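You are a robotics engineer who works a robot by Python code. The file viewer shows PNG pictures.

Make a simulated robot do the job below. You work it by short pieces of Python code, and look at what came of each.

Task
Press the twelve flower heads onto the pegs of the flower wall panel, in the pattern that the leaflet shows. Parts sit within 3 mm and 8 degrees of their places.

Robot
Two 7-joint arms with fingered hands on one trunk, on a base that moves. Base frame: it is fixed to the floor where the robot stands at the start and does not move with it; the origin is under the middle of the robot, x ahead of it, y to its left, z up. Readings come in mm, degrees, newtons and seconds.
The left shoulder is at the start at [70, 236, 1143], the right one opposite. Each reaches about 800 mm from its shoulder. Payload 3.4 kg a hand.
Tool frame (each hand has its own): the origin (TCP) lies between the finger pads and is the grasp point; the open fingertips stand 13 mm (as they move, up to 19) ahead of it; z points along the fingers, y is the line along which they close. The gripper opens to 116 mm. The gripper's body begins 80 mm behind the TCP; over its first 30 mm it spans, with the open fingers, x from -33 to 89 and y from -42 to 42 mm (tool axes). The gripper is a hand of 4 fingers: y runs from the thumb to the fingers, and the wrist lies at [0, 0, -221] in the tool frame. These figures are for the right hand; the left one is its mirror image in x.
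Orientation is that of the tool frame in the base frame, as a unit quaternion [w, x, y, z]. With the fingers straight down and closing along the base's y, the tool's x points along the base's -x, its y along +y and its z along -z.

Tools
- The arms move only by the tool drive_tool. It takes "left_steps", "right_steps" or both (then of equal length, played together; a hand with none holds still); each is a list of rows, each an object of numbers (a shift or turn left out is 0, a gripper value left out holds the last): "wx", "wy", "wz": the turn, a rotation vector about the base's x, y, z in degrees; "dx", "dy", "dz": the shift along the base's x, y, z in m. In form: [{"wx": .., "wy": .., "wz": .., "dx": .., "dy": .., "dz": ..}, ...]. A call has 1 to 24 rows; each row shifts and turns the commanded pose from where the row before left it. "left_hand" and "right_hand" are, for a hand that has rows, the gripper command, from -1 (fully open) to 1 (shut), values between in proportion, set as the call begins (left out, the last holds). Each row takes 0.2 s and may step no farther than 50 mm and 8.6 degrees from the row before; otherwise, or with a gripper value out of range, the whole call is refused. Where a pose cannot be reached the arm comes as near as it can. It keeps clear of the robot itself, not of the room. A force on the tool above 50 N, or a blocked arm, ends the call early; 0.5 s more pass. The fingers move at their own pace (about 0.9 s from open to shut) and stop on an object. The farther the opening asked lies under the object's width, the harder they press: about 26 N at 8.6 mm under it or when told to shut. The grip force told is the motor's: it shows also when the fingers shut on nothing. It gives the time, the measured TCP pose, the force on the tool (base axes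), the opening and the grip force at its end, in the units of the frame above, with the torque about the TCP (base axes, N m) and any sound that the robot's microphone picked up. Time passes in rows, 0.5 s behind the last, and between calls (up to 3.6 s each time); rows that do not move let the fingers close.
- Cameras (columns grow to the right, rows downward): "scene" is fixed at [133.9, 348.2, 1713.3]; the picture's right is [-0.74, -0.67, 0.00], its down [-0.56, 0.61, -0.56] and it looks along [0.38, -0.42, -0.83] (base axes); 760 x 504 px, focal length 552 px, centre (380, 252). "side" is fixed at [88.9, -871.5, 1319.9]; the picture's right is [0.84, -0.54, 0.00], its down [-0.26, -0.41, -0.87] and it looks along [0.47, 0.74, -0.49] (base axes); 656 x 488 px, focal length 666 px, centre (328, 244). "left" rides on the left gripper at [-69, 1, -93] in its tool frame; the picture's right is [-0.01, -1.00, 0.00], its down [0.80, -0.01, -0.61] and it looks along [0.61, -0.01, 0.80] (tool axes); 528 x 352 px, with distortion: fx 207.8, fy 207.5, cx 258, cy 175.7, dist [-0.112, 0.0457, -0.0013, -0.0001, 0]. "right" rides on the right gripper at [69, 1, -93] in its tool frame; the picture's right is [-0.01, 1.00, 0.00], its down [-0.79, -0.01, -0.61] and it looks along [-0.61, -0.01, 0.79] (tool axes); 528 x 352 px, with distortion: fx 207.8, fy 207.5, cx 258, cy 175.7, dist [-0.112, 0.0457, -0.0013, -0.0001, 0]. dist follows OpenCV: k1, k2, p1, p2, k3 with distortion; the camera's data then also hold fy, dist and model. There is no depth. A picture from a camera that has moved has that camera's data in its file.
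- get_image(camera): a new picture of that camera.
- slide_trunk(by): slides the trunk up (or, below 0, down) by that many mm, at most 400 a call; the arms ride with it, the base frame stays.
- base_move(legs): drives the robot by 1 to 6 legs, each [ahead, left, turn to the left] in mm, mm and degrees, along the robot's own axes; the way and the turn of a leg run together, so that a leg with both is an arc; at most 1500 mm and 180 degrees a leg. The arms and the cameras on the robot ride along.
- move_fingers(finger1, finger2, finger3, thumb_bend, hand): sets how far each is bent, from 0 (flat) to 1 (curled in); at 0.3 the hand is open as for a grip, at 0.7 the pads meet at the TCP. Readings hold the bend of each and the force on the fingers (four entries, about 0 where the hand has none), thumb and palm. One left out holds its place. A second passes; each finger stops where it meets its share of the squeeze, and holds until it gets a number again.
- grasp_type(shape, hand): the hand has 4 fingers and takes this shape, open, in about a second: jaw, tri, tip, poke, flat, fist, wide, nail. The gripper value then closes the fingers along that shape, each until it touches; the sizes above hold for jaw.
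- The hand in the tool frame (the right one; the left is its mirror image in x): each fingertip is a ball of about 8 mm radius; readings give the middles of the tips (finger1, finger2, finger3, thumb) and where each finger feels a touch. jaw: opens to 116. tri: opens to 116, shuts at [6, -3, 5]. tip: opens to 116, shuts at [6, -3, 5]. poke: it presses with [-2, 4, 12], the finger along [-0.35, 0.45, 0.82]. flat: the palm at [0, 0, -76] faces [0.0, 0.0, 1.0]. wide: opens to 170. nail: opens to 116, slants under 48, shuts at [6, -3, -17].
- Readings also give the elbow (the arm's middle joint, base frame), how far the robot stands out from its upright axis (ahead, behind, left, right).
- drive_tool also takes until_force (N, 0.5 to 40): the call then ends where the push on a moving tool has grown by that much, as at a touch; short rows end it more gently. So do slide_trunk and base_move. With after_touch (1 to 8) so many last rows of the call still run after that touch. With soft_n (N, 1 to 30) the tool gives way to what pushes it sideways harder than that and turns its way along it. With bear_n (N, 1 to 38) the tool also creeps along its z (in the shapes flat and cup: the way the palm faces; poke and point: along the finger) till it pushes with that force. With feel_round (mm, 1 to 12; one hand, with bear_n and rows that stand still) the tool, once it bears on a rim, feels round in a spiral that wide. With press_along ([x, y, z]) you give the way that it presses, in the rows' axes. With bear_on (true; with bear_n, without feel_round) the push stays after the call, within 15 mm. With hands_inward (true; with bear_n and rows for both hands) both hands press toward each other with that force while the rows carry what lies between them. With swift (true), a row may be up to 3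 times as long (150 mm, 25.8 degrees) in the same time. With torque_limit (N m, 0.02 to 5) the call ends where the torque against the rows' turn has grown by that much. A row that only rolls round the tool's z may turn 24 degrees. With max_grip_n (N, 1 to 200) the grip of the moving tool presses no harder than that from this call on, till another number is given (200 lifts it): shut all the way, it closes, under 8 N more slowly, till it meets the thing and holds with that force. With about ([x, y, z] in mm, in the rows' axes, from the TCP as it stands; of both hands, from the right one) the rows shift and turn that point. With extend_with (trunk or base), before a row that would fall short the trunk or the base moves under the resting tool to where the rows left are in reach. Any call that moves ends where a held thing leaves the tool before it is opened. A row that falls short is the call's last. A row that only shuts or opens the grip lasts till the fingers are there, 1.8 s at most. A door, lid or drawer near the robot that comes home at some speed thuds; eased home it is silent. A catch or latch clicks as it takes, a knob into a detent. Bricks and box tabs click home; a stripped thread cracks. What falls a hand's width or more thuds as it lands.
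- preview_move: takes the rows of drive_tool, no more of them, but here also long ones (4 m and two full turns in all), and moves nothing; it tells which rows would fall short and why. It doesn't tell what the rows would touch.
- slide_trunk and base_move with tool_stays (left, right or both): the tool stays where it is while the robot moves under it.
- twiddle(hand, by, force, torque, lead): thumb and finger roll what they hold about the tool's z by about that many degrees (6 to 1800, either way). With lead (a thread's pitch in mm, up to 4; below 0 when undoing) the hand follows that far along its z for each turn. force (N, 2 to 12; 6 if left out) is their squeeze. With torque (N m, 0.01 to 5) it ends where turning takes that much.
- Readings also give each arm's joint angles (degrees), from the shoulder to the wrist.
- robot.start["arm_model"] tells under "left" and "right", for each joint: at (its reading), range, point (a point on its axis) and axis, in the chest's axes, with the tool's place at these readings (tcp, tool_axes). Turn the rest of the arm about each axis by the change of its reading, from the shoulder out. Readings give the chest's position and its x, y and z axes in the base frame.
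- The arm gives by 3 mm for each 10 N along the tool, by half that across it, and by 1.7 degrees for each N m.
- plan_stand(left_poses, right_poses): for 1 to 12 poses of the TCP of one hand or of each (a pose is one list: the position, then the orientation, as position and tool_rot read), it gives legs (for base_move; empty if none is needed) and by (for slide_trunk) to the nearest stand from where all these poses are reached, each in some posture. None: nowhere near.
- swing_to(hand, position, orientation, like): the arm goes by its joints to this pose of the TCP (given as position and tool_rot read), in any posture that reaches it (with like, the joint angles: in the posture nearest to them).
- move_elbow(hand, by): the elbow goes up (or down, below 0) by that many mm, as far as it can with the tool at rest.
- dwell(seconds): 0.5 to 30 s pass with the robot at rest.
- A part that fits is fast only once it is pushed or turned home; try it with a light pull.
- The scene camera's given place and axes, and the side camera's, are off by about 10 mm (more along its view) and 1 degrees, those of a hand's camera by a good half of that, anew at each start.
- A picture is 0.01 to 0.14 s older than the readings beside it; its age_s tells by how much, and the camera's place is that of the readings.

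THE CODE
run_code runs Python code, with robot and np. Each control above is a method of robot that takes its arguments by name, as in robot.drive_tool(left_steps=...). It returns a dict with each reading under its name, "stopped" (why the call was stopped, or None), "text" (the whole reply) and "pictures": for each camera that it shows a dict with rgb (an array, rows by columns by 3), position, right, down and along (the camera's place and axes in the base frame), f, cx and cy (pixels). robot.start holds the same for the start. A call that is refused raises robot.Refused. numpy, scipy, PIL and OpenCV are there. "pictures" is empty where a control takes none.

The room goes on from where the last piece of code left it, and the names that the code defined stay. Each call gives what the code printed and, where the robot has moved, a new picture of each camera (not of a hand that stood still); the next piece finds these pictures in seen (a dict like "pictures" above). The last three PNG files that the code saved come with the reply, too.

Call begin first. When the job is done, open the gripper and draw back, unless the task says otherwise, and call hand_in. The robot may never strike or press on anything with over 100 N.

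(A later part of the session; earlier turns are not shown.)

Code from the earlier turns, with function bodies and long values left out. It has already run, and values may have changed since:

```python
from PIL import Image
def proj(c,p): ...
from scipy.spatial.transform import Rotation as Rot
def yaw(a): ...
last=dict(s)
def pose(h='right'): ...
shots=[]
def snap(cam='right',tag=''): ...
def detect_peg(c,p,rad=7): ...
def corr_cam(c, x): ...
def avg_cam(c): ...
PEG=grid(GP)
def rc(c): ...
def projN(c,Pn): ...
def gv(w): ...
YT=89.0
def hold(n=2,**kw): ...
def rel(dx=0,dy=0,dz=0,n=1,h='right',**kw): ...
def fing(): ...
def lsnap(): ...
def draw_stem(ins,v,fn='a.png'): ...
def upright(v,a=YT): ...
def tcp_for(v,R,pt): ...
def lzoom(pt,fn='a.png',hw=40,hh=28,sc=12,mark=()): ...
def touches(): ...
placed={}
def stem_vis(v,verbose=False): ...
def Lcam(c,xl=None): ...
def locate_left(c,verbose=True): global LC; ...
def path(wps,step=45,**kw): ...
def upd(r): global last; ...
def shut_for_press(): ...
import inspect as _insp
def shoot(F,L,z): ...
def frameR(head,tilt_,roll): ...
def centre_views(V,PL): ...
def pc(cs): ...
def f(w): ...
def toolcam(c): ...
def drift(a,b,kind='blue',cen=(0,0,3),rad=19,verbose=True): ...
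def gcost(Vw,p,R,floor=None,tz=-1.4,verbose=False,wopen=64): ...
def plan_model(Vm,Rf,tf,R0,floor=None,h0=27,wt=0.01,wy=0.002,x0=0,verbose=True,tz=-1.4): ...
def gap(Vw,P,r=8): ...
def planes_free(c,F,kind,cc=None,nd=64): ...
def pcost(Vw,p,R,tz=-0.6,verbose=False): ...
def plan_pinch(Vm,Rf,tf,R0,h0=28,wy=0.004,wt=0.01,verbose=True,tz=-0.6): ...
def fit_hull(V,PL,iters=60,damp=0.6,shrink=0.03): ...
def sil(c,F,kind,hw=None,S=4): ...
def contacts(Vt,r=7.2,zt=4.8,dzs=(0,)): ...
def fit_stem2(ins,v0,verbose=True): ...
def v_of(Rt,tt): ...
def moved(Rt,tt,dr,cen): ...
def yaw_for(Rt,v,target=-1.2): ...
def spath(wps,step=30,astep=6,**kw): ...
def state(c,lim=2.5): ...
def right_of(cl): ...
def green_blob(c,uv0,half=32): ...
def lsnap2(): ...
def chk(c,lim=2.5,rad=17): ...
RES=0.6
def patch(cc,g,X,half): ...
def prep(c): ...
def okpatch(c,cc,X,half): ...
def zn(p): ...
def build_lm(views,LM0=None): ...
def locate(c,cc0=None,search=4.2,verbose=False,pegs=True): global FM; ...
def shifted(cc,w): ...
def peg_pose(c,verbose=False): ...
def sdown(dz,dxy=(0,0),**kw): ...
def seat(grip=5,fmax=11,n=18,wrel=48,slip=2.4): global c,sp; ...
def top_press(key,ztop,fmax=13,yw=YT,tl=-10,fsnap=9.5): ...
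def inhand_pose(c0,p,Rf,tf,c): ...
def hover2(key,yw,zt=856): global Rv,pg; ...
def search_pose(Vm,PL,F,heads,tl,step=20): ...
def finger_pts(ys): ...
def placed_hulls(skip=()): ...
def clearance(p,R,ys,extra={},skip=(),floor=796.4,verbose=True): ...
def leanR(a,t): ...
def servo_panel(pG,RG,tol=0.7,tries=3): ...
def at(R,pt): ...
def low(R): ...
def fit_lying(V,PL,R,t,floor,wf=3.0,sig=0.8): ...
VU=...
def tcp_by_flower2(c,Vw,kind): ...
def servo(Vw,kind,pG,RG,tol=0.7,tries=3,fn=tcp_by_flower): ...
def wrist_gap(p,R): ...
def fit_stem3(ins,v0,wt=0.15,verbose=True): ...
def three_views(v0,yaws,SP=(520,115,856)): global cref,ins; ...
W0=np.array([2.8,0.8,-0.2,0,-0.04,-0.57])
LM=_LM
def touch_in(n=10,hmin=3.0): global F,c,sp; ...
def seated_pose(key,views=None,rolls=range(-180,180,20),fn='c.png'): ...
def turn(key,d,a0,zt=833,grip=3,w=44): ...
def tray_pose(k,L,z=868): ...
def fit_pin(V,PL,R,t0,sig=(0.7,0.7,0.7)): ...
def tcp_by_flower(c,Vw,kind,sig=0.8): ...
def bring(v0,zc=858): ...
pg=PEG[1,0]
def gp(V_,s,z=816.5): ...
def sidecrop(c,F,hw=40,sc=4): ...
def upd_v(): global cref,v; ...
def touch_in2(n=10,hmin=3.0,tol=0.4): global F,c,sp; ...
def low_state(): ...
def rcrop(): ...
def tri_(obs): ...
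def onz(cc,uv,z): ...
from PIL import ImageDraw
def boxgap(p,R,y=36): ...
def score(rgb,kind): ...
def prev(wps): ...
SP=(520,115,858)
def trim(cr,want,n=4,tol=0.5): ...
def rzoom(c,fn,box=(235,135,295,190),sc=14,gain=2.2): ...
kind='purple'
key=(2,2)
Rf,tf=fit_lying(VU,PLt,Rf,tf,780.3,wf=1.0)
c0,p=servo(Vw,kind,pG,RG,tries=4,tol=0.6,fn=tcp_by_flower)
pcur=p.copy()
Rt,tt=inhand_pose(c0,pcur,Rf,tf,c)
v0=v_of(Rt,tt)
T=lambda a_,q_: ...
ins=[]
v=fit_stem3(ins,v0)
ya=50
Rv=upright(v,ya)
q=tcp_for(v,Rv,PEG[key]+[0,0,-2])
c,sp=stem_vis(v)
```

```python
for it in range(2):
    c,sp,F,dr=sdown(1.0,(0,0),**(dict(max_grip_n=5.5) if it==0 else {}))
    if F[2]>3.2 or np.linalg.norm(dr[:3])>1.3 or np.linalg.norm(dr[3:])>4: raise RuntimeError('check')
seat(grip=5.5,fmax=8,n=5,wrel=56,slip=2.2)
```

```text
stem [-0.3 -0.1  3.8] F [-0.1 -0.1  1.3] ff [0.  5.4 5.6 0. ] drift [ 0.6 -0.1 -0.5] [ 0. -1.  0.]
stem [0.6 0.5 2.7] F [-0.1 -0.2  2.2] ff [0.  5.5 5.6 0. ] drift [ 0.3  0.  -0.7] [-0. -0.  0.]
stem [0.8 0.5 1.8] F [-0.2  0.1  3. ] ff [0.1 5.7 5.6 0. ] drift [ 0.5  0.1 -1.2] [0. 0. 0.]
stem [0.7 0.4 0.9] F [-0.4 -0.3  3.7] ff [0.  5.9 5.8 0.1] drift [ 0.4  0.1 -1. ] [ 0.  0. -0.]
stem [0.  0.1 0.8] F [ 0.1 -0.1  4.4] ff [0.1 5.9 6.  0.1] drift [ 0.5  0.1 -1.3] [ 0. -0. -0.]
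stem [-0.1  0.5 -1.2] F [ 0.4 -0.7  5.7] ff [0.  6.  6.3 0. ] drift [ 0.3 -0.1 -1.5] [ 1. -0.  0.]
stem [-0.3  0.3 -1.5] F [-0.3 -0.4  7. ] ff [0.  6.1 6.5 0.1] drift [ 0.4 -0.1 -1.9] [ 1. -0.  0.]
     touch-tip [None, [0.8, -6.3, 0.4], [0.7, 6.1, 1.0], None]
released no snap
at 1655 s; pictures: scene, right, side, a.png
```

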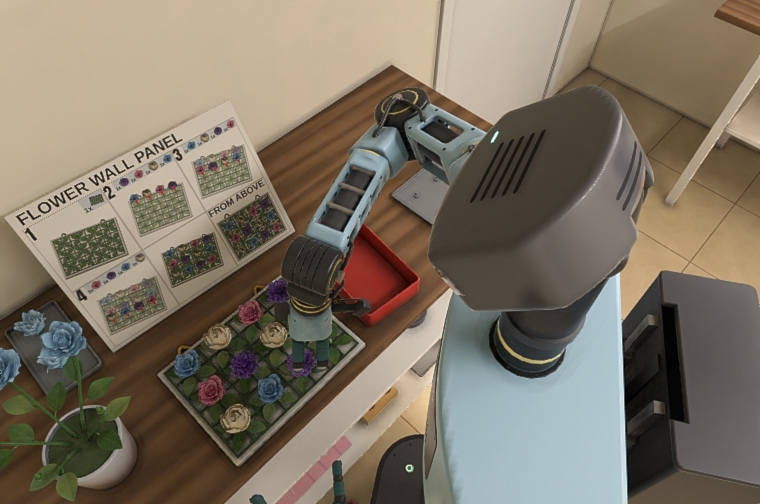

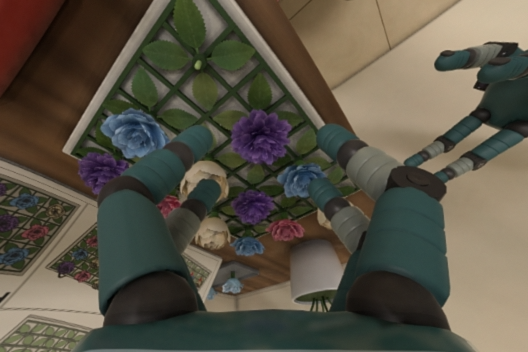

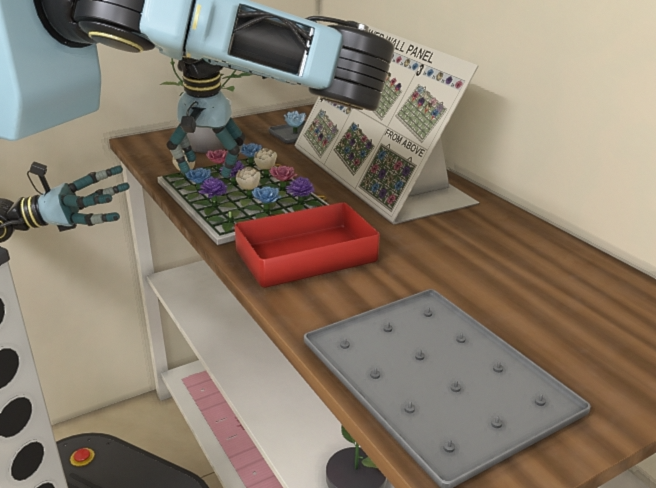

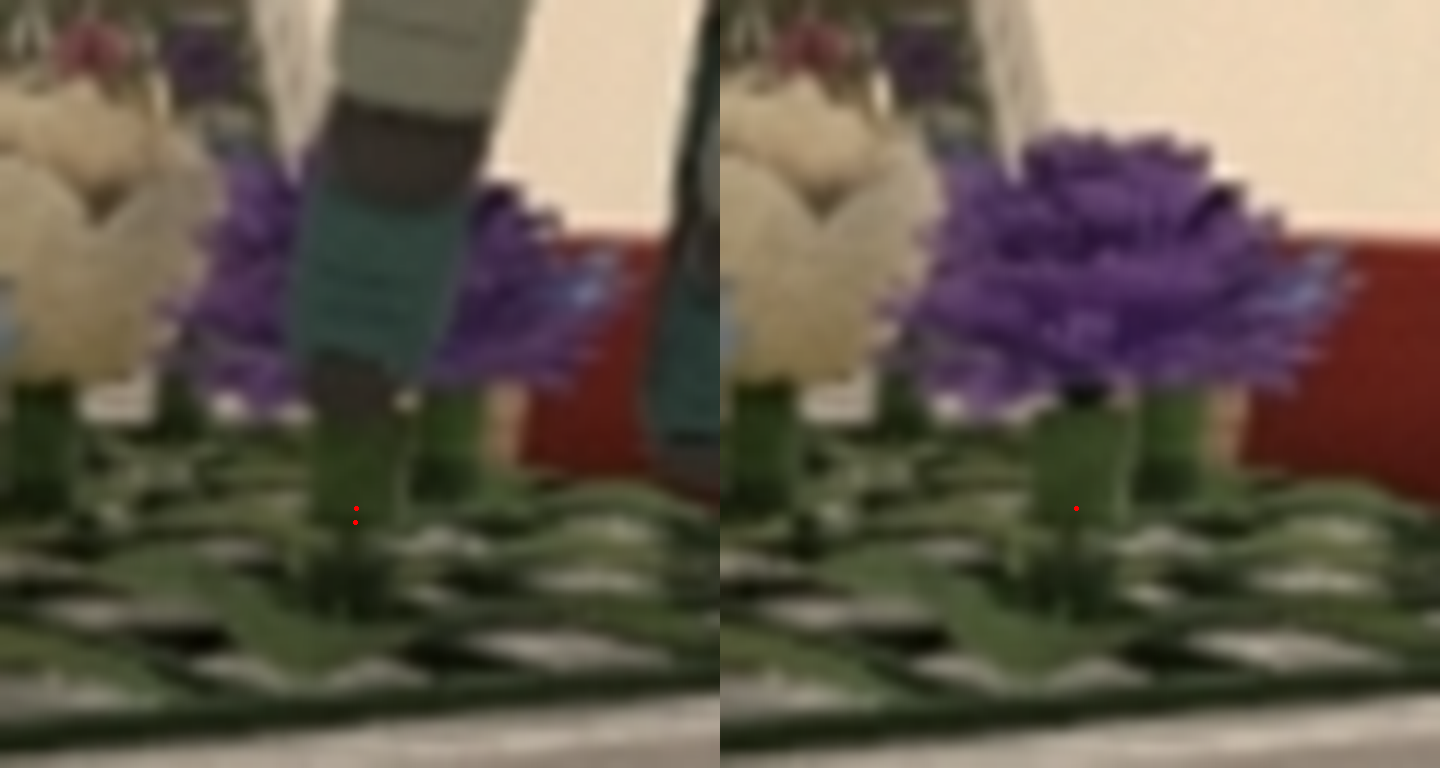

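```python
placed[key]=kind
p,R=pose(); path([([p[0],p[1],905],R),([p[0],p[1]+10,905],yaw(YT))],step=20); shut_for_press()
top_press(key,850).save('a.png')
```

```text
>>> heard: snap at 1668.1
press (pad bottom z, N) [(852.9, -0.1), (851.2, -0.1), (849.9, 0.2), (848.7, 0.1), (848.5, 3.5), (848.3, 6.9), (847.8, 8.1), (845.0, 6.0), (843.8, 8.4), (843.7, 11.3)] side [ 0.2 -0.5] off [-0.4  1.6] SNAP
at 1671 s; pictures: scene, right, side, a.png
```

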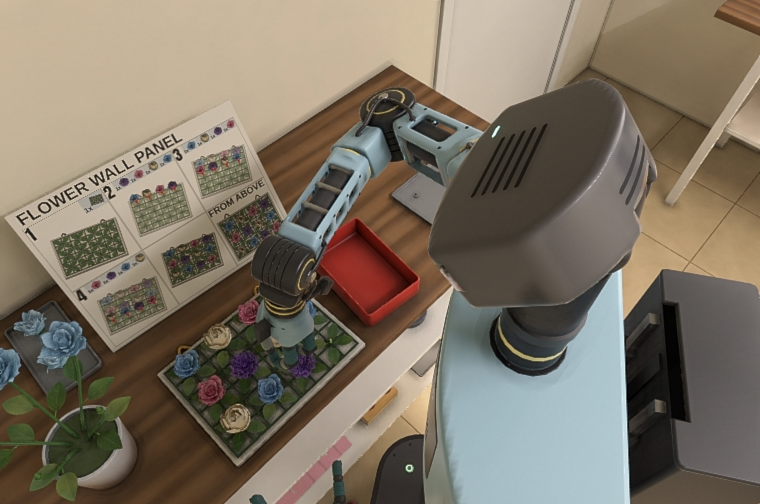

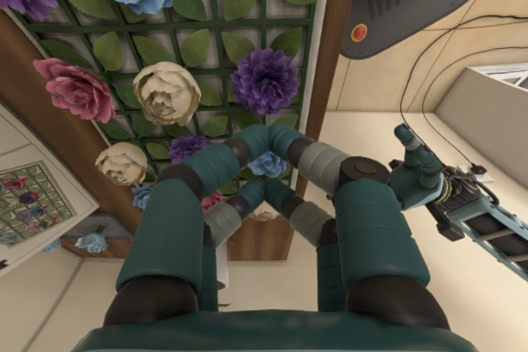

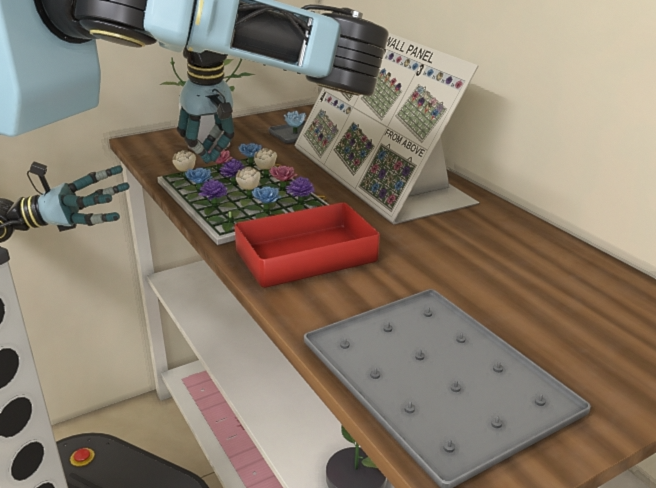

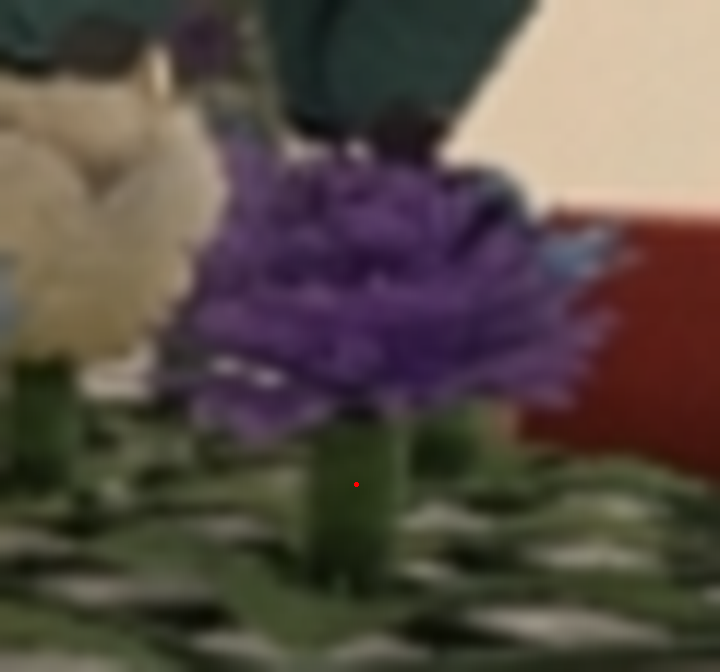

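```python
hold(3,right_hand=-1,max_grip_n=5)
def views_of(key,L=((89,15,89),(60,35,60),(120,35,120)),z=895):
    return shoot(np.r_[PEG[key][:2],827.],list(L),z)
vv=views_of((2,2)); a22=seated_pose((2,2),vv)
vv=views_of((2,1)); a21=seated_pose((2,1),vv)
for a_ in (130,110,90,70,50):
    print(a_,end=''); clearance(np.r_[PEG[2,2][:2],832.5+4.8],yaw(a_),[25]*4,skip=[(2,2)])
```

```text
(2, 2) purple yaw 78.0 rms 0.47 next 0.65 free fit [ 5.  3. 79.] [-1.3 -0.9  2.1]
(2, 1) blue yaw -8.0 rms 0.34 next 1.24 free fit [ 1.  1. -7.] [-0.6 -0.   1.7]
130  clear {(1, 2): 1.9, (2, 1): 8.0, 'floor': 27.8}
110  clear {(1, 2): 1.2, (2, 1): 12.2, 'floor': 27.8}
90  clear {(1, 2): 8.1, (2, 1): 20.8, 'floor': 27.8}
70  clear {(1, 2): 1.8, (2, 1): 17.0, 'floor': 27.8}
50  clear {(1, 2): 1.3, (2, 1): 10.7, 'floor': 27.8}
at 1684 s; pictures: scene, right, side
```

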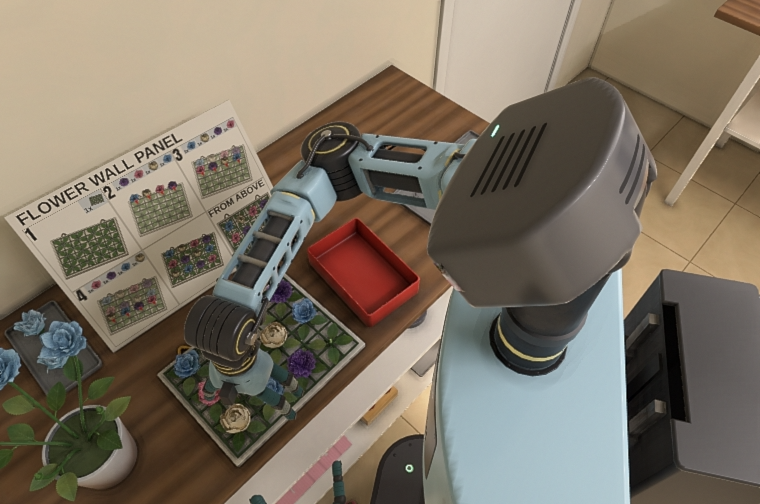

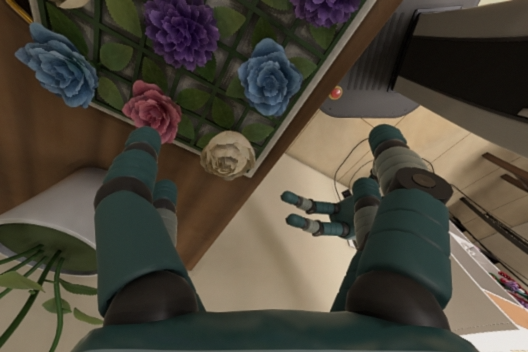

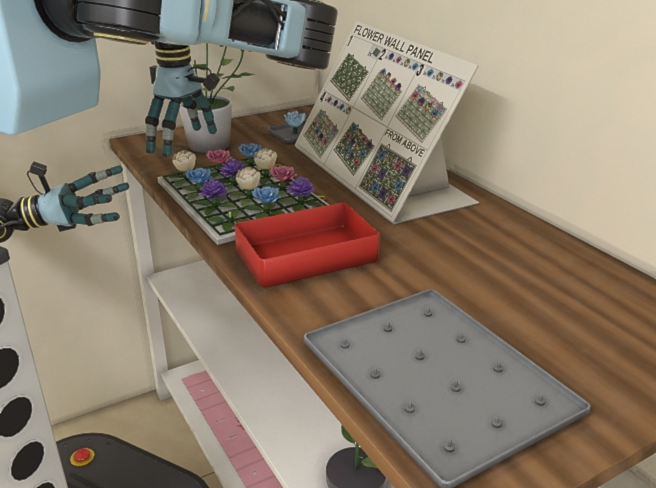

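```python
Vs=Rot.from_euler('z',78,degrees=True).apply(VU)+np.r_[PEG[2,2][:2],801.]
for a_ in (230,215,200,180,160,145,130):
    pG=np.r_[PEG[2,2][:2],832.5+4.8]; Y,Tn=contacts(yaw(a_).inv().apply(Vs-pG)); print(a_,np.round(Y[0],1),Tn[0][:,2].round(1),end=''); clearance(pG,yaw(a_),[26]*4,skip=[(2,2)])
print(gv(35),gv(44)); print(prev([(pG+[0,0,45],yaw(120)),(pG+[0,0,45],yaw(218)),(pG,yaw(218)),(pG,yaw(138))]))
```

```text
230 [ 19.4  22.3 -20.2 -21.4] [4.5 3.6 3.9 4.2]  clear {(1, 2): 0.8, (2, 1): 10.3, 'floor': 27.8}
215 [ 20.5  22.  -21.  -19.9] [4.5 4.2 3.5 3.9]  clear {(1, 2): 6.2, (2, 1): 7.6, 'floor': 27.8}
200 [ 22.3  21.2 -21.7 -18.5] [3.3 4.2 4.  3.9]  clear {(1, 2): 14.2, (2, 1): 7.4, 'floor': 27.8}
180 [ 22.7  22.2 -21.1 -17.8] [2.6 4.8 3.8 3.9]  clear {(1, 2): 25.1, (2, 1): 11.7, 'floor': 27.8}
160 [ 21.7  21.8 -21.8 -19.6] [3.9 4.8 3.1 4.8]  clear {(1, 2): 15.7, (2, 1): 10.0, 'floor': 27.8}
145 [ 22.1  21.5 -21.3 -18.8] [3.7 3.9 4.1 4.5]  clear {(1, 2): 7.7, (2, 1): 7.7, 'floor': 27.8}
130 [ 21.6  21.1 -20.  -18.9] [4.3 3.9 3.9 4.5]  clear {(1, 2): 1.4, (2, 1): 7.3, 'floor': 27.8}
0.39655172413793105 0.24137931034482762
every row is in reach
at 1684 s; pictures: scene, side
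```

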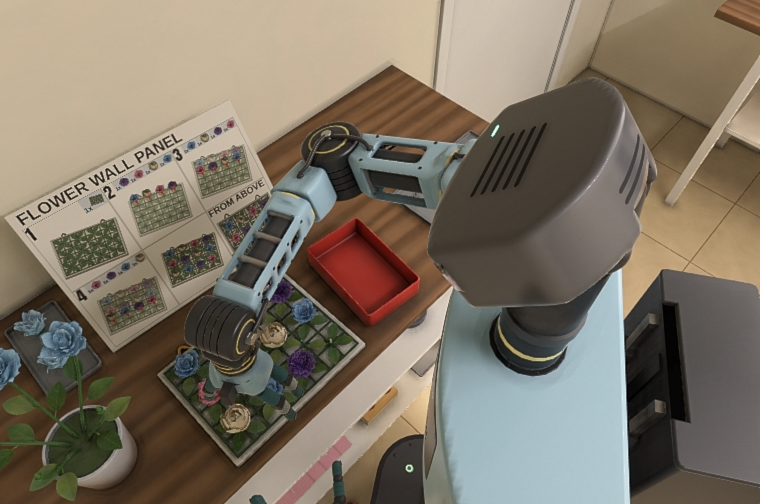

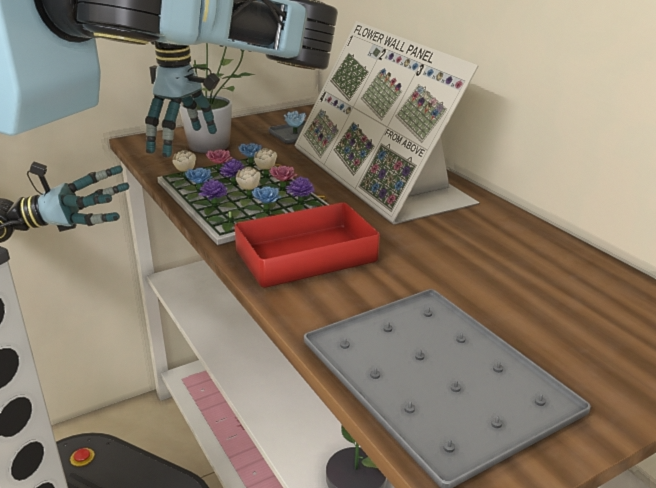

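```python
path([(np.r_[PEG[2,2][:2],897],yaw(150))],step=30); hold(2,right_hand=gv(35),max_grip_n=3); path([(np.r_[PEG[2,2][:2],890],yaw(219))],step=30)
turn((2,2),-79,219,zt=832.5,grip=3,w=35)
hold(3,right_hand=-1,max_grip_n=5)
vv=views_of((2,2),L=((120,35,120),(89,15,89),(60,35,60))); a22=seated_pose((2,2),vv)
```

```text
lm 4 pegs 1 w [3.12, 0.66, 0.28, -0.06, -0.06, -0.55] med 0.07
  err [ -1.5  -0.1 -21.9] 5
  err [-0.2 -0.1 -0.8] 5
   lm 4 pegs 1 w [3.36, -0.2, 0.2, -0.12, -0.34, -0.55] med 0.25
  err [ -0.1  -0.1 -18.8] 5
  err [-0.5  0.6 -1.3] 4
  err [ 0.4 -0.1  0.4] 4
w 26.6 g 0.0 ff [7.1, 0.1, 2.4, 0.1, 0.9, 0.0] tips [[19.1, 19.5, 6.3], [-20.0, 25.0, 4.5], [-18.7, -23.8, 5.4], [18.6, -24.7, 5.3]] F [2.6, -1.9, 5.6] T [-0.05, -0.13, 0.0]
     touch-tip [[-4.9, -2.5, 5.3], None, [2.7, 4.2, 3.0], [-4.0, 5.9, 2.7]]
   F [ 0.6 -0.4  4.4] T [-0.03, -0.05, 0.04] [8.  0.5 5.7 3.1] None
   F [ 0.8 -0.7  4.3] T [-0.01, -0.06, 0.01] [8.2 0.7 5.9 2.9] None
   F [-0.5 -2.3  4.2] T [-0.07, -0.03, 0.04] [8.6 1.2 6.  2.1] None
   F [-1.4 -3.4  4.2] T [-0.05, 0.05, 0.03] [8.9 1.3 5.8 1.8] None
(2, 2) purple yaw 0.0 rms 0.49 next 0.74 free fit [ 1. -2.  1.] [ 0.7 -0.5  2.6]
at 1712 s; pictures: scene, right, side
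```

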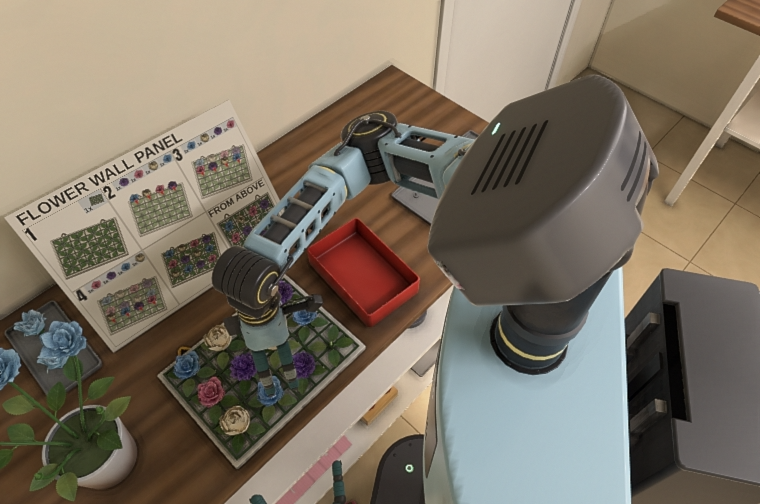

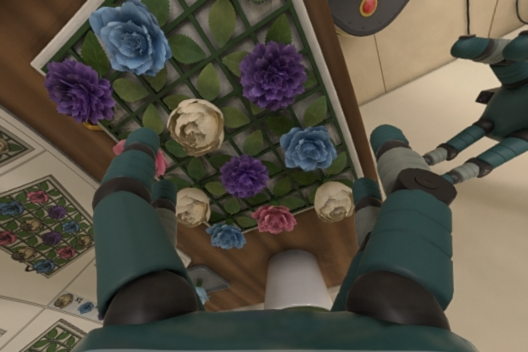

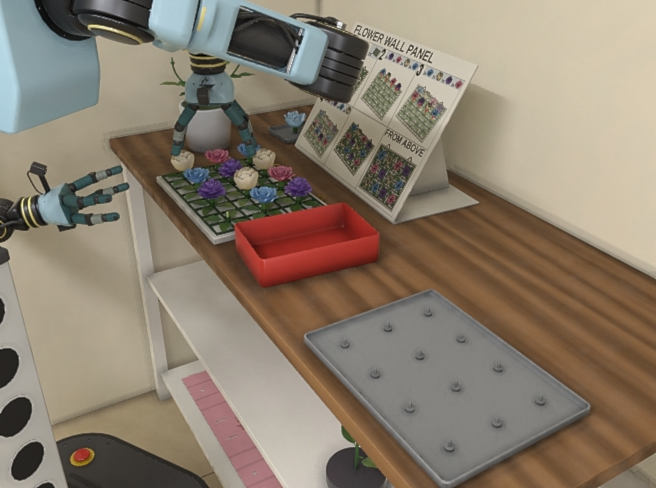

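```python
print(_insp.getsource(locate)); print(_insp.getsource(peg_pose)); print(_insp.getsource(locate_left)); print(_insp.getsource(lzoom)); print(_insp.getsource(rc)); print(W0)
for c in vv: locate(c,True)
```

```text
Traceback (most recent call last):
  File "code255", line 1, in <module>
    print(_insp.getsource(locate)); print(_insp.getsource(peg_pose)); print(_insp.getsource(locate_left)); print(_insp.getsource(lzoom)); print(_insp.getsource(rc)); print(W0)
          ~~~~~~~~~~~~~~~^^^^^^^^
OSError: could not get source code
at 1712 s; pictures: none, as the robot has not moved
```

```python
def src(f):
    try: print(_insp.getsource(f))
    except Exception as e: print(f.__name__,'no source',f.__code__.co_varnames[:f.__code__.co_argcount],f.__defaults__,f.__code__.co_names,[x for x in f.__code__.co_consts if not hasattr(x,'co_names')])
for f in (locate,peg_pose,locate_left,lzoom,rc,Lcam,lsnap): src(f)
print(W0)
for c in vv: locate(c,True)
```

```text
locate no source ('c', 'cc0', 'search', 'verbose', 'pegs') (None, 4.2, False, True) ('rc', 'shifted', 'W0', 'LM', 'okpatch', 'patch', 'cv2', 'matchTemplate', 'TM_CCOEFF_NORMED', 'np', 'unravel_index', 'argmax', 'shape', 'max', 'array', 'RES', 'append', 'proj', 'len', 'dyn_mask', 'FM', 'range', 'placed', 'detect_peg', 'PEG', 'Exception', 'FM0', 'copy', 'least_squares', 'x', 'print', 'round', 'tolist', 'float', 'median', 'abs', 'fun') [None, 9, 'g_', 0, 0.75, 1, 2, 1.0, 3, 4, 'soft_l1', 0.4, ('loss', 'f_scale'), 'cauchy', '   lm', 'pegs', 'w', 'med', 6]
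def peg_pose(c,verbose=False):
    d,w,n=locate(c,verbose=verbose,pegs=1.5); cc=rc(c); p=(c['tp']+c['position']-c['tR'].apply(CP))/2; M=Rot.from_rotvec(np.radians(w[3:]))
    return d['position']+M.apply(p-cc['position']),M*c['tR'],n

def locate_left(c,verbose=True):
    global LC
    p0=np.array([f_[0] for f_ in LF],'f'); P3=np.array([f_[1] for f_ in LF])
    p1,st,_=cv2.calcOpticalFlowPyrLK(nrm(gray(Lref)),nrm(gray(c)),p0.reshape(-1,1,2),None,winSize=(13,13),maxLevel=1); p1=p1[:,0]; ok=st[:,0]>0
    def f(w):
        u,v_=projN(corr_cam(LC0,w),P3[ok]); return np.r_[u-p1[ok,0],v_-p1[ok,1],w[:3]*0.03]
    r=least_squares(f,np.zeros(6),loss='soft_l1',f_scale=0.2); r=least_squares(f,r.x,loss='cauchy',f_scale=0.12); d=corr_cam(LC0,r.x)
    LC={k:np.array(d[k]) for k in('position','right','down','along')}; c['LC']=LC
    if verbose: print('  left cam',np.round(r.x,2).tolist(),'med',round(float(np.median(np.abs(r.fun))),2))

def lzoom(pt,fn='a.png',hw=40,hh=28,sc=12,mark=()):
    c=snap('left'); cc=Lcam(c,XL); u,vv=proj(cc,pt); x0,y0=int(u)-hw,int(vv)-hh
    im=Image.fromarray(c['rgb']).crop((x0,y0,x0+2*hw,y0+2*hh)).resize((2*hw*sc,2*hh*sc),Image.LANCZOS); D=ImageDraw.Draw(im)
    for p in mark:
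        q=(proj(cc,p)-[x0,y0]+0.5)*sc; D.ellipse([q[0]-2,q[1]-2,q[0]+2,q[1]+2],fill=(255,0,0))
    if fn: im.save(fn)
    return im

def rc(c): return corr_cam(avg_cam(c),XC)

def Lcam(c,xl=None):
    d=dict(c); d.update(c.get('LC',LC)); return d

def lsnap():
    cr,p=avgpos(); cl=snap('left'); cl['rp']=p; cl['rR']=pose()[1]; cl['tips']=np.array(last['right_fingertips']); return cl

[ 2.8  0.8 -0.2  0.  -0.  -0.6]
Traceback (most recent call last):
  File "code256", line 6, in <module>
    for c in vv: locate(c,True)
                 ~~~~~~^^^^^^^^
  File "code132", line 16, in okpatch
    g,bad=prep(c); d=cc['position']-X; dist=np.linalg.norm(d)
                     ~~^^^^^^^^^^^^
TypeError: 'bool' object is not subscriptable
at 1712 s; pictures: none, as the robot has not moved
```

```python
for c in vv:
    for s_ in (4.2,8): locate(c,search=s_,verbose=True)
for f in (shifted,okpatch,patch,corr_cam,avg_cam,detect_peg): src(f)
print(len(LM),type(LM[0]),RES)
# the panel's shift in the fixed cameras
sd_old=[s_ for s_ in shots if s_.get('cam')=='side']; print(len(sd_old))
```

```text
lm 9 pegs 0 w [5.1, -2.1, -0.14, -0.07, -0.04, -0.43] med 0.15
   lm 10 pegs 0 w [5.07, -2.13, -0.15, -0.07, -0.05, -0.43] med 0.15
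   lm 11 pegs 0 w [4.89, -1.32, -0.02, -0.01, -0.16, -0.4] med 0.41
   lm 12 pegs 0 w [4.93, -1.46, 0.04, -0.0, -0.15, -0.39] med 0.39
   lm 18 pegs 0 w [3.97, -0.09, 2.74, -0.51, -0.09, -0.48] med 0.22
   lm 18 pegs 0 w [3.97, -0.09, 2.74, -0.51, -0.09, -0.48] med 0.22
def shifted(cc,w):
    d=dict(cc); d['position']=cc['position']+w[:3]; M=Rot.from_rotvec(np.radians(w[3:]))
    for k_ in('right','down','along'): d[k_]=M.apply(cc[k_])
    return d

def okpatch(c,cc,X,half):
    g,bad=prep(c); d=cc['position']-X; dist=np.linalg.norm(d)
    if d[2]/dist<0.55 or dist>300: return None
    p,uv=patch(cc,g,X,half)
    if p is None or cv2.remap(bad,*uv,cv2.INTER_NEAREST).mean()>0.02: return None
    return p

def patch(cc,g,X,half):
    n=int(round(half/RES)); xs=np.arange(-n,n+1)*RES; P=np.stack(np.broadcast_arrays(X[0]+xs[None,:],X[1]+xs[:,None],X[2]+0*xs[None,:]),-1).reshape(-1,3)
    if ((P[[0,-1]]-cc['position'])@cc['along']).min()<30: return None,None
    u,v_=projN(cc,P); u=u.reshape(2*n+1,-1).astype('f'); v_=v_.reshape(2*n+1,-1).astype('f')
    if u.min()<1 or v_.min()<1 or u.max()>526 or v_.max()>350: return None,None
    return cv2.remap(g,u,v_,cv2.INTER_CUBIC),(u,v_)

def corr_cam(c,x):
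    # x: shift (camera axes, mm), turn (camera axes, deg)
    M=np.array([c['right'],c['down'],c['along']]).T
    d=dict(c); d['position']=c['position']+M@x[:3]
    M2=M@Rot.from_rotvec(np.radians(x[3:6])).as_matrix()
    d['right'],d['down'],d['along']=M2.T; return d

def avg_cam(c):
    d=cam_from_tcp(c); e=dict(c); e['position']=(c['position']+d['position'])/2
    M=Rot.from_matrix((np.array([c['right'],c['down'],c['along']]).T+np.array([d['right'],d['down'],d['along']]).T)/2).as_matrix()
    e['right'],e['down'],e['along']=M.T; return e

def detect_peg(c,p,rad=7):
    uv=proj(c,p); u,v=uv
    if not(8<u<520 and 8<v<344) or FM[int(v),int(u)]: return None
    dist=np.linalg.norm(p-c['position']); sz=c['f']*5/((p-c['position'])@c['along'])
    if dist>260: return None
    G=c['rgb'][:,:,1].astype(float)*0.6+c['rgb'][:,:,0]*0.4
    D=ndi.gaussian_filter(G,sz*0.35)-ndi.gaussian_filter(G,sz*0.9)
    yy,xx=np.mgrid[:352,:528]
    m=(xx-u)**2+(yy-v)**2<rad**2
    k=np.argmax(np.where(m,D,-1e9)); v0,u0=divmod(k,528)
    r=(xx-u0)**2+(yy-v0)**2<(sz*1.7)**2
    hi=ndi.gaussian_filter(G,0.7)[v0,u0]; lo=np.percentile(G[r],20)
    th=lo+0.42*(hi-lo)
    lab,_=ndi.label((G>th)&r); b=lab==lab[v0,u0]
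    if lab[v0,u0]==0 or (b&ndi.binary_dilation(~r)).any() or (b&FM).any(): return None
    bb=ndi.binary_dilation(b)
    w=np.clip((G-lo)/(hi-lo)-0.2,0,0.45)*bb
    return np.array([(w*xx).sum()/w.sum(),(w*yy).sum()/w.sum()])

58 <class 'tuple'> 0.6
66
at 1712 s; pictures: none, as the robot has not moved
```

```python
W0[:]=[5.0,-1.7,-0.1,0,-0.05,-0.45]
sc_=snap('scene'); im=Image.fromarray(sc_['rgb']).resize((1520,1008),Image.BICUBIC); D=ImageDraw.Draw(im)
def footprint(x,y,h,col,z=0):
    Rz=Rot.from_euler('z',h,degrees=True); Pp=Rz.apply([[270,260,z],[270,-260,z],[-270,-260,z],[-270,260,z],[270,260,z]])+[x,y,0]
    D.line([tuple(proj(sc_,q)*2) for q in Pp],fill=col,width=2)
footprint(125.7,73.4,30.2,(0,255,0)); footprint(-177,-103,30.2,(255,0,0)); footprint(-177,-103,30.2,(255,128,0),z=300)
u_=proj(sc_,np.array([393,182,22.]))*2; D.ellipse([u_[0]-8,u_[1]-8,u_[0]+8,u_[1]+8],outline=(255,0,255))
im.save('a.png')
print([onz(sc_,uv,0).round(0).tolist() for uv in ((759,503),(759,252),(670,203),(600,503),(590,70))])
print(last['stands out'],last['left_joint angles'],last['left_position'],last['left_tool_rot'])
LOBS=(np.array(last['left_position']),list(last['left_tool_rot']),list(last['left_joint angles'])); Lview=snap('left')
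```

```text
[[-475.0, -598.0, 0.0], [-138.0, -1467.0, 0.0], [216.0, -1464.0, -0.0], [-137.0, -291.0, 0.0], [877.0, -1979.0, 0.0]]
[448.0, 263.0, 483.0, 447.0] [-5.7, 43.9, -62.5, 84.6, -159.8, -58.2, -90.6] [353.4, 289.9, 799.3] [0.759, 0.135, 0.614, -0.167]
at 1712 s; pictures: a.png
```

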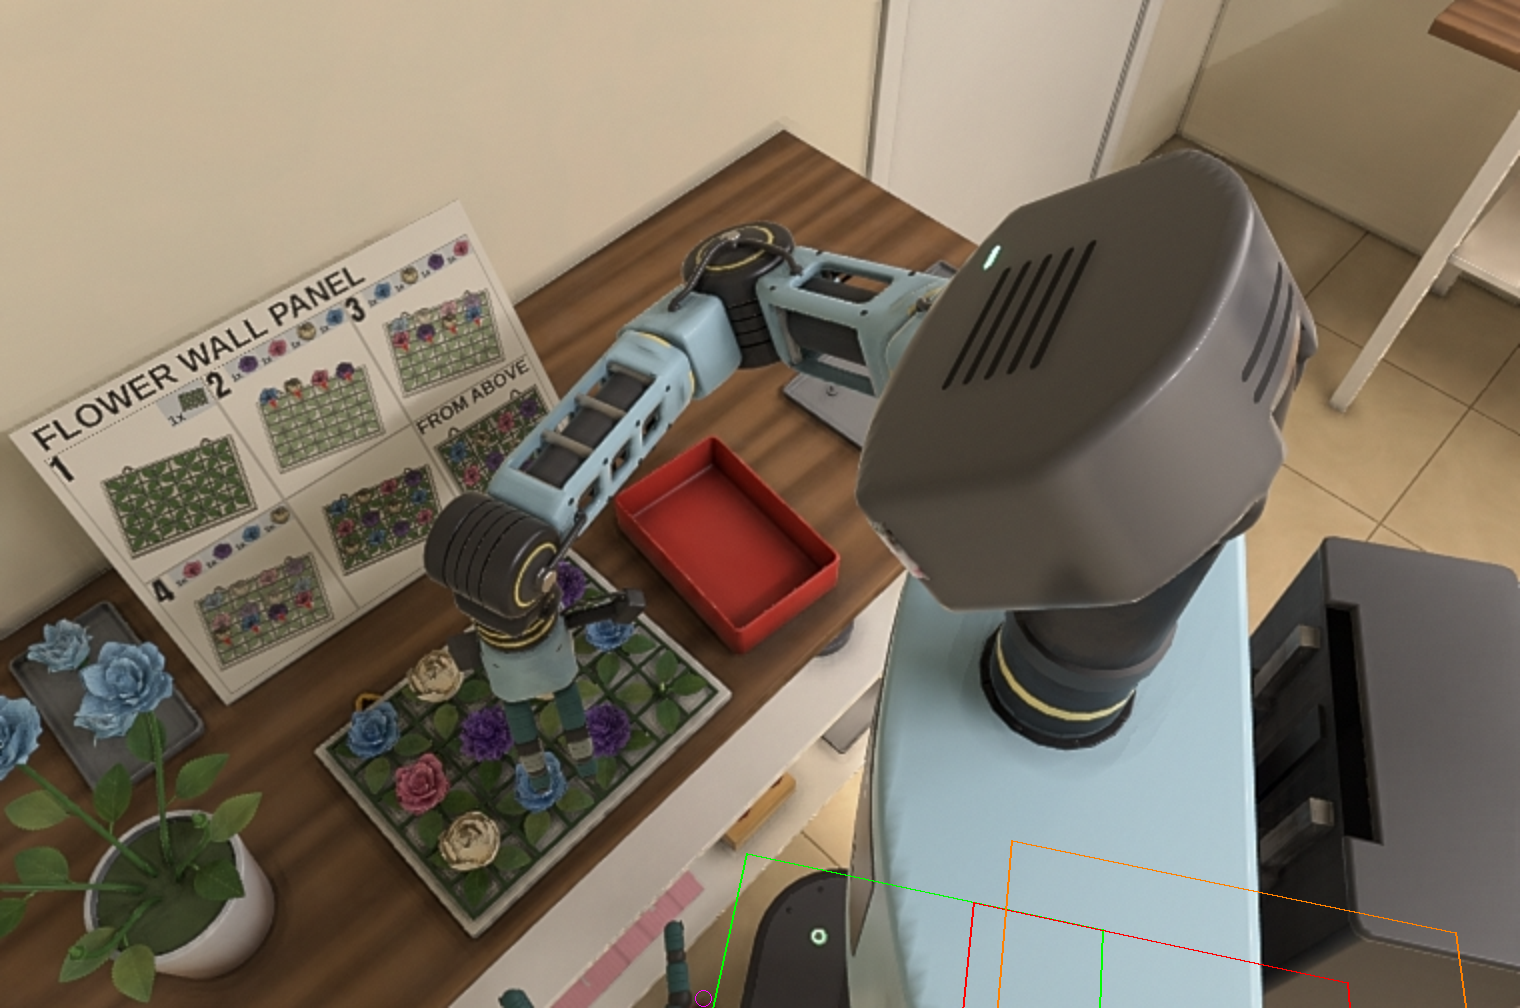

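```python
Rb=Rot.from_rotvec(np.radians(25)*np.array([np.sin(np.radians(175)),-np.cos(np.radians(175)),0]))*yaw(175); print(Rb.apply([0,0,1.]))
wps=[([540,40,915],yaw(100)),([560,-200,915],yaw(120)),([450,-420,915],yaw(150)),([330,-520,900],Rb)]
print(prev(wps)); spath(wps,step=45,astep=8); print(last['right_joint angles'])
c=snap(); cc=rc(c); im=Image.fromarray(c['rgb']).resize((1584,1056),Image.BICUBIC); D=ImageDraw.Draw(im)
for (x,y,col) in ((125.7,73.4,(0,255,0)),(-177,-103,(255,0,0))):
    Pp=Rot.from_euler('z',30.2,degrees=True).apply([[270,260,0],[270,-260,0],[-270,-260,0],[-270,260,0],[270,260,0]])+[x,y,0]
    Pl=np.concatenate([np.linspace(Pp[i],Pp[i+1],10) for i in range(4)]); uu,vv_=projN(cc,Pl); D.line([(a*3,b*3) for a,b in zip(uu,vv_)],fill=col,width=2)
im.save('a.png')
```

```text
[-0.4  0.  -0.9]
every row is in reach
[47.3, 134.9, -117.9, 87.5, -59.4, 61.7, -122.1]
at 1718 s; pictures: scene, right, side, a.png
```

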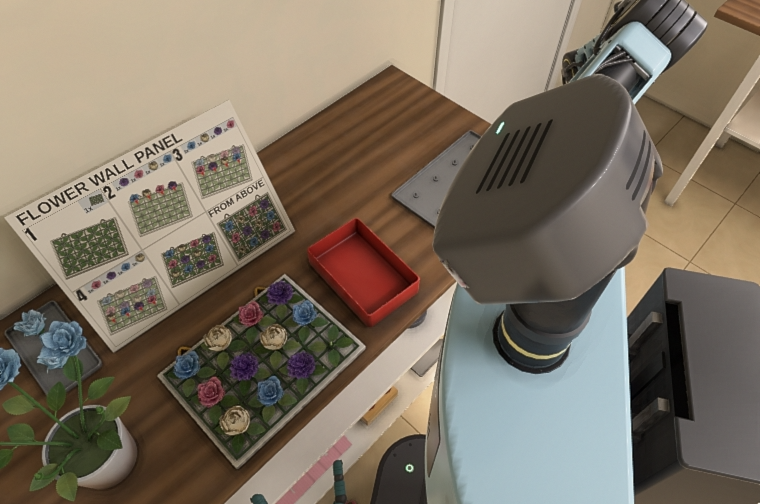

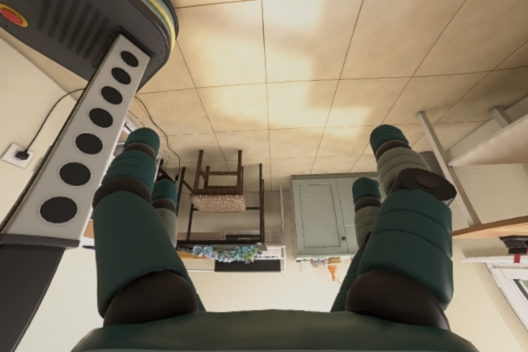

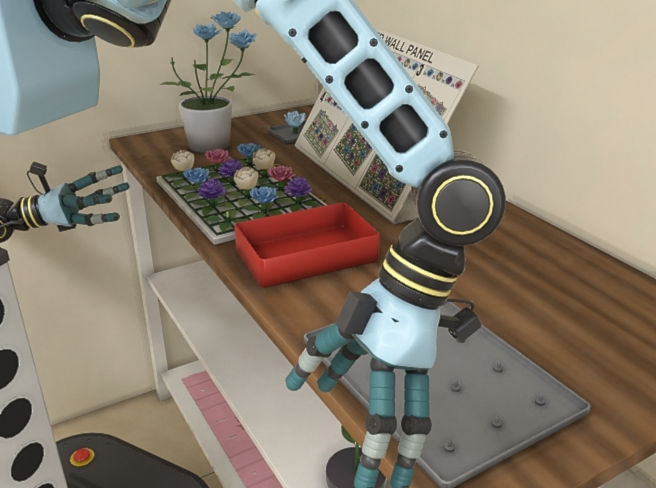

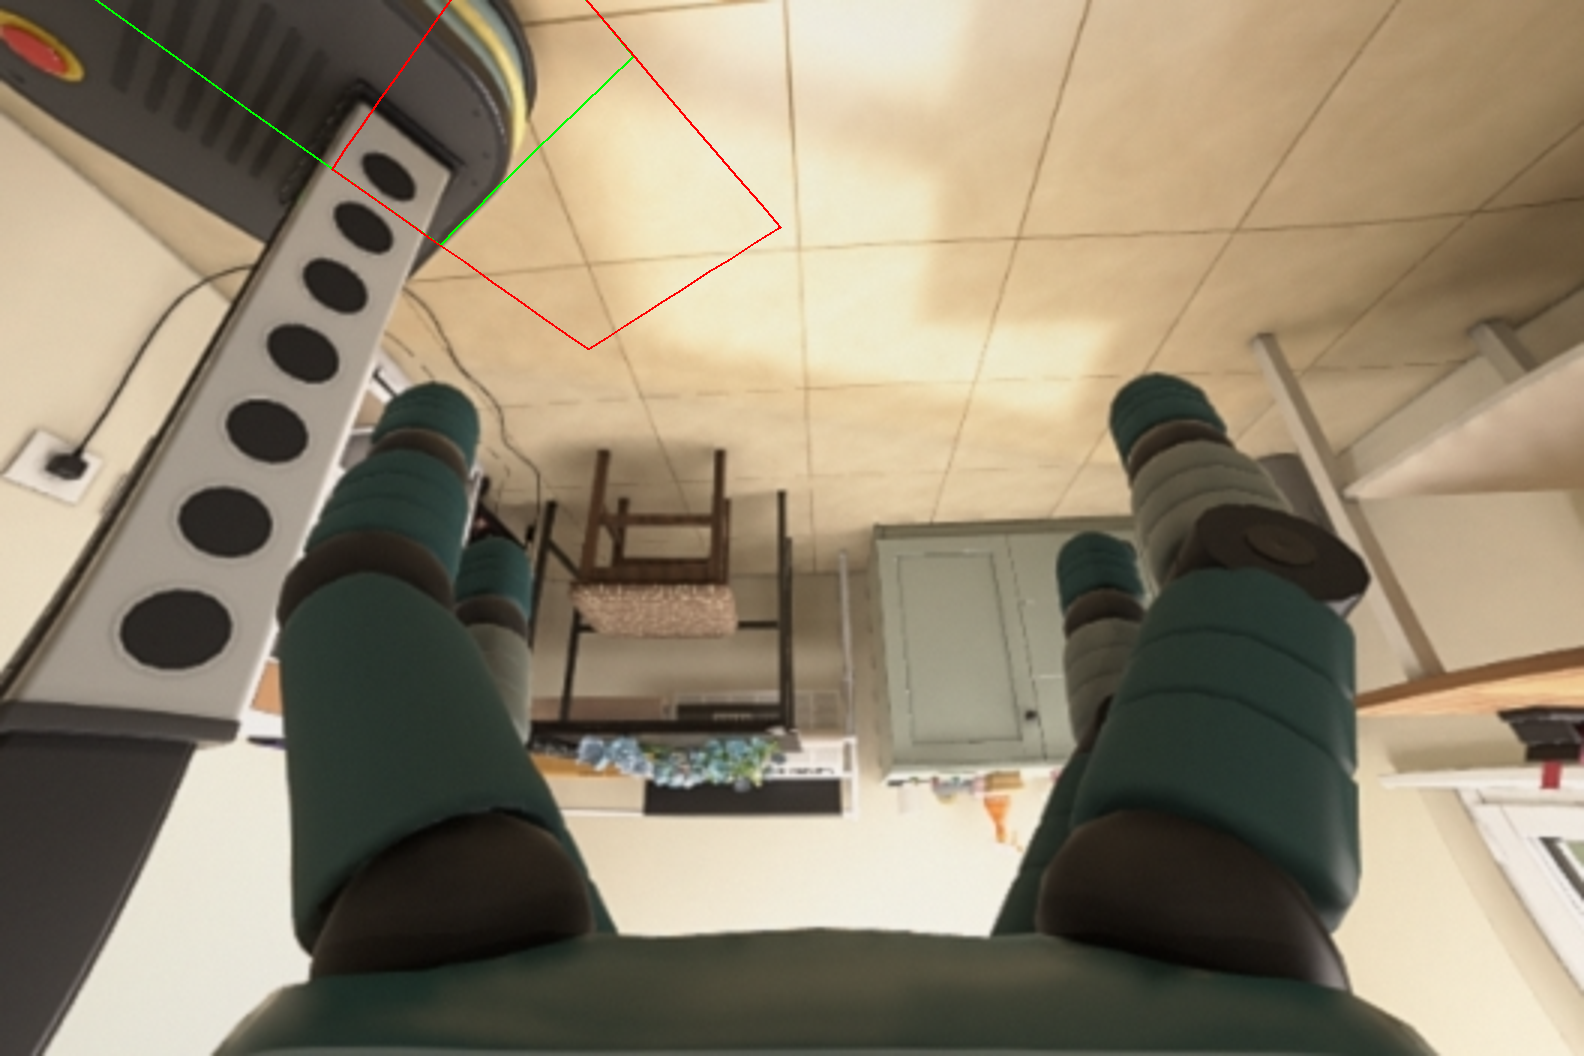

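```python
spath([([450,-420,915],yaw(150)),([540,-200,915],yaw(110))],step=45,astep=8)
upd(robot.move_elbow(hand='right',by=1190-last['right_elbow'][2])); print(last['right_joint angles'],last['right_elbow'])
B0=list(last['robot x, y, heading'])
upd(robot.base_move(legs=[[-200,0,0],[0,125,0]])); print(last['stopped'],last['robot x, y, heading'],last['left_position'],pose()[0],last['stands out'])
lp=np.array(last['left_position']); tgt=np.array([240,420,1040.]); d_=tgt-lp
rows=[dict(dx=d_[0]/8000,dy=d_[1]/8000,dz=d_[2]/8000)]*8
print(robot.preview_move(left_steps=rows)['text'][:300])
```

```text
[92.4, 129.2, -108.2, 139.0, -103.2, 80.6, 21.1] [293.8, -370.4, 1191.2]
None [-108.5, 73.0, 30.2] [115.2, 296.1, 799.6] [ 298.2 -190.9  913.2] [374.0, 263.0, 483.0, 531.0]
every row is in reach
left fingertips at the last pose, as now bent (base frame): [[268.0, 480.0, 1059.0], [275.0, 477.0, 1022.0], [220.0, 357.0, 1022.0], [212.0, 360.0, 1059.0]]
at 1726 s; pictures: scene, right, left, side
```

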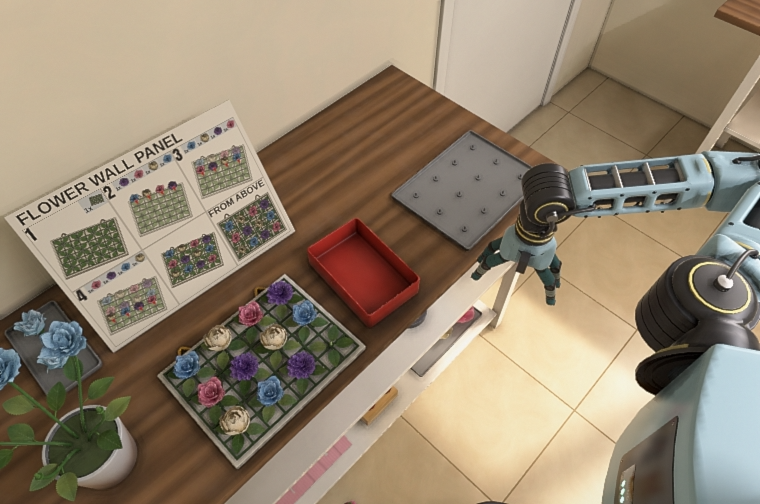

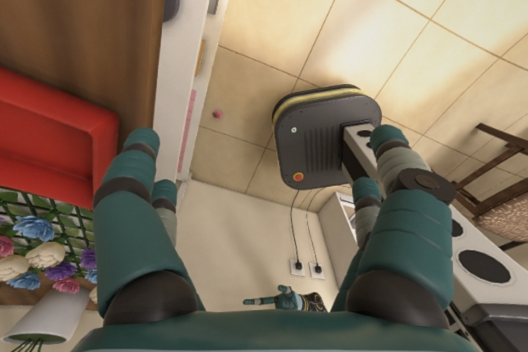

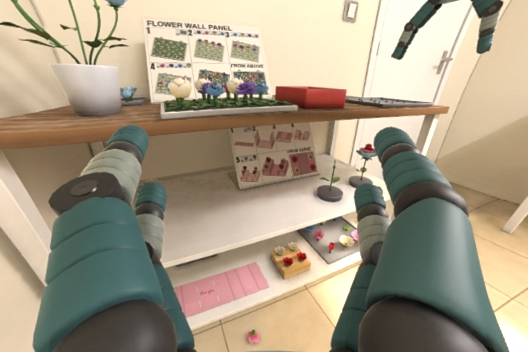

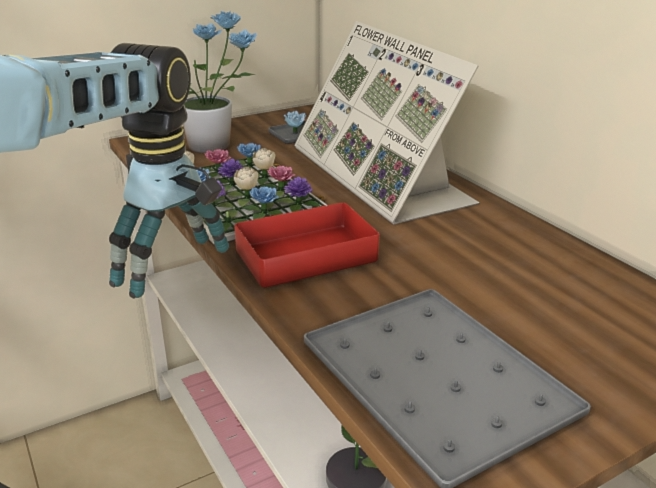

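```python
cl=seen['left']; cr_=snap()
print(onz(cr_,(216.5,114),20),onz(cl,(254,337),20))
upd(robot.drive_tool(left_steps=rows)); print(last['stopped'],last['left_position'],last['left_elbow'],last['stands out'])
wps=[([290,-30,915],yaw(100)),([285,110,900],yaw(95))]; print(prev(wps)); spath(wps,step=40); print(last['right_joint angles'],last['right_elbow'])
upd(robot.slide_trunk(by=-330,until_force=5)); print(last['stopped'],last['chest position'],pose()[0],last['right_elbow'],last['left_elbow'])
```

```text
[386.6 163.4  20. ] [372.1 185.4  20. ]
None [239.7, 420.6, 1037.9] [-238.3, 559.4, 1102.5] [544.0, 263.0, 556.0, 532.0]
right hand would fall short: row 2 (row 2: joint 4 at its end (1 is at the shoulder); short by 9.0 mm and 1.0 degrees; another posture of the arm reaches the last pose; with extend_with the robot looks for a place from which the rows are in reach)
0.1, 0.1, 0.0, 0.0, 0.1]
right_fingertips: [[18.6, 65.9, 4.2], [-19.5, 65.9, 5.2], [-18.7, -66.4, 4.8], [18.0, -65.7, 4.9]]
right_joint angles: [94.7, 109.4, -112.3, 144.1, -105.4, 81.0, 52.4]
right_elbow: [151.2, -356.2, 1192.7]
right hand out of reach, approached as far as the arm can: row 4 (row 4: joint 4 at its end (1 is at the shoulder); short by 33.0 mm and 2.0 degrees)
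right joints allow a turn about the tool's z of: [120.0, -220.0]
trunk travel left (down, up): [-713.0, 227.0]
robot x, y, heading: [-108.5, 73.0, 30.2]
stands out: [544.0, 263.0, 556.0, 572.0]
chest position: [-105.6, 75.6, 1205.3]
chest axes: [[0.8643, 0.503, -0.0008], [-0.503, 0.8643, 0.0002], [0.0009, 0.0002, 1.0]]
Traceback (most recent call last):
  File "code261", line 4, in <module>
    wps=[([290,-30,915],yaw(100)),([285,110,900],yaw(95))]; print(prev(wps)); spath(wps,step=40); print(last['right_joint angles'],last['right_elbow'])
                                                                              ~~~~~^^^^^^^^^^^^^
  File "code121", line 42, in spath
    if np.linalg.norm(pose()[0]-p)>8: print(last['text'][-700:]); raise RuntimeError('short')
                                                                  ^^^^^^^^^^^^^^^^^^^^^^^^^^^
RuntimeError: short
at 1731 s; pictures: scene, right, left, side
```

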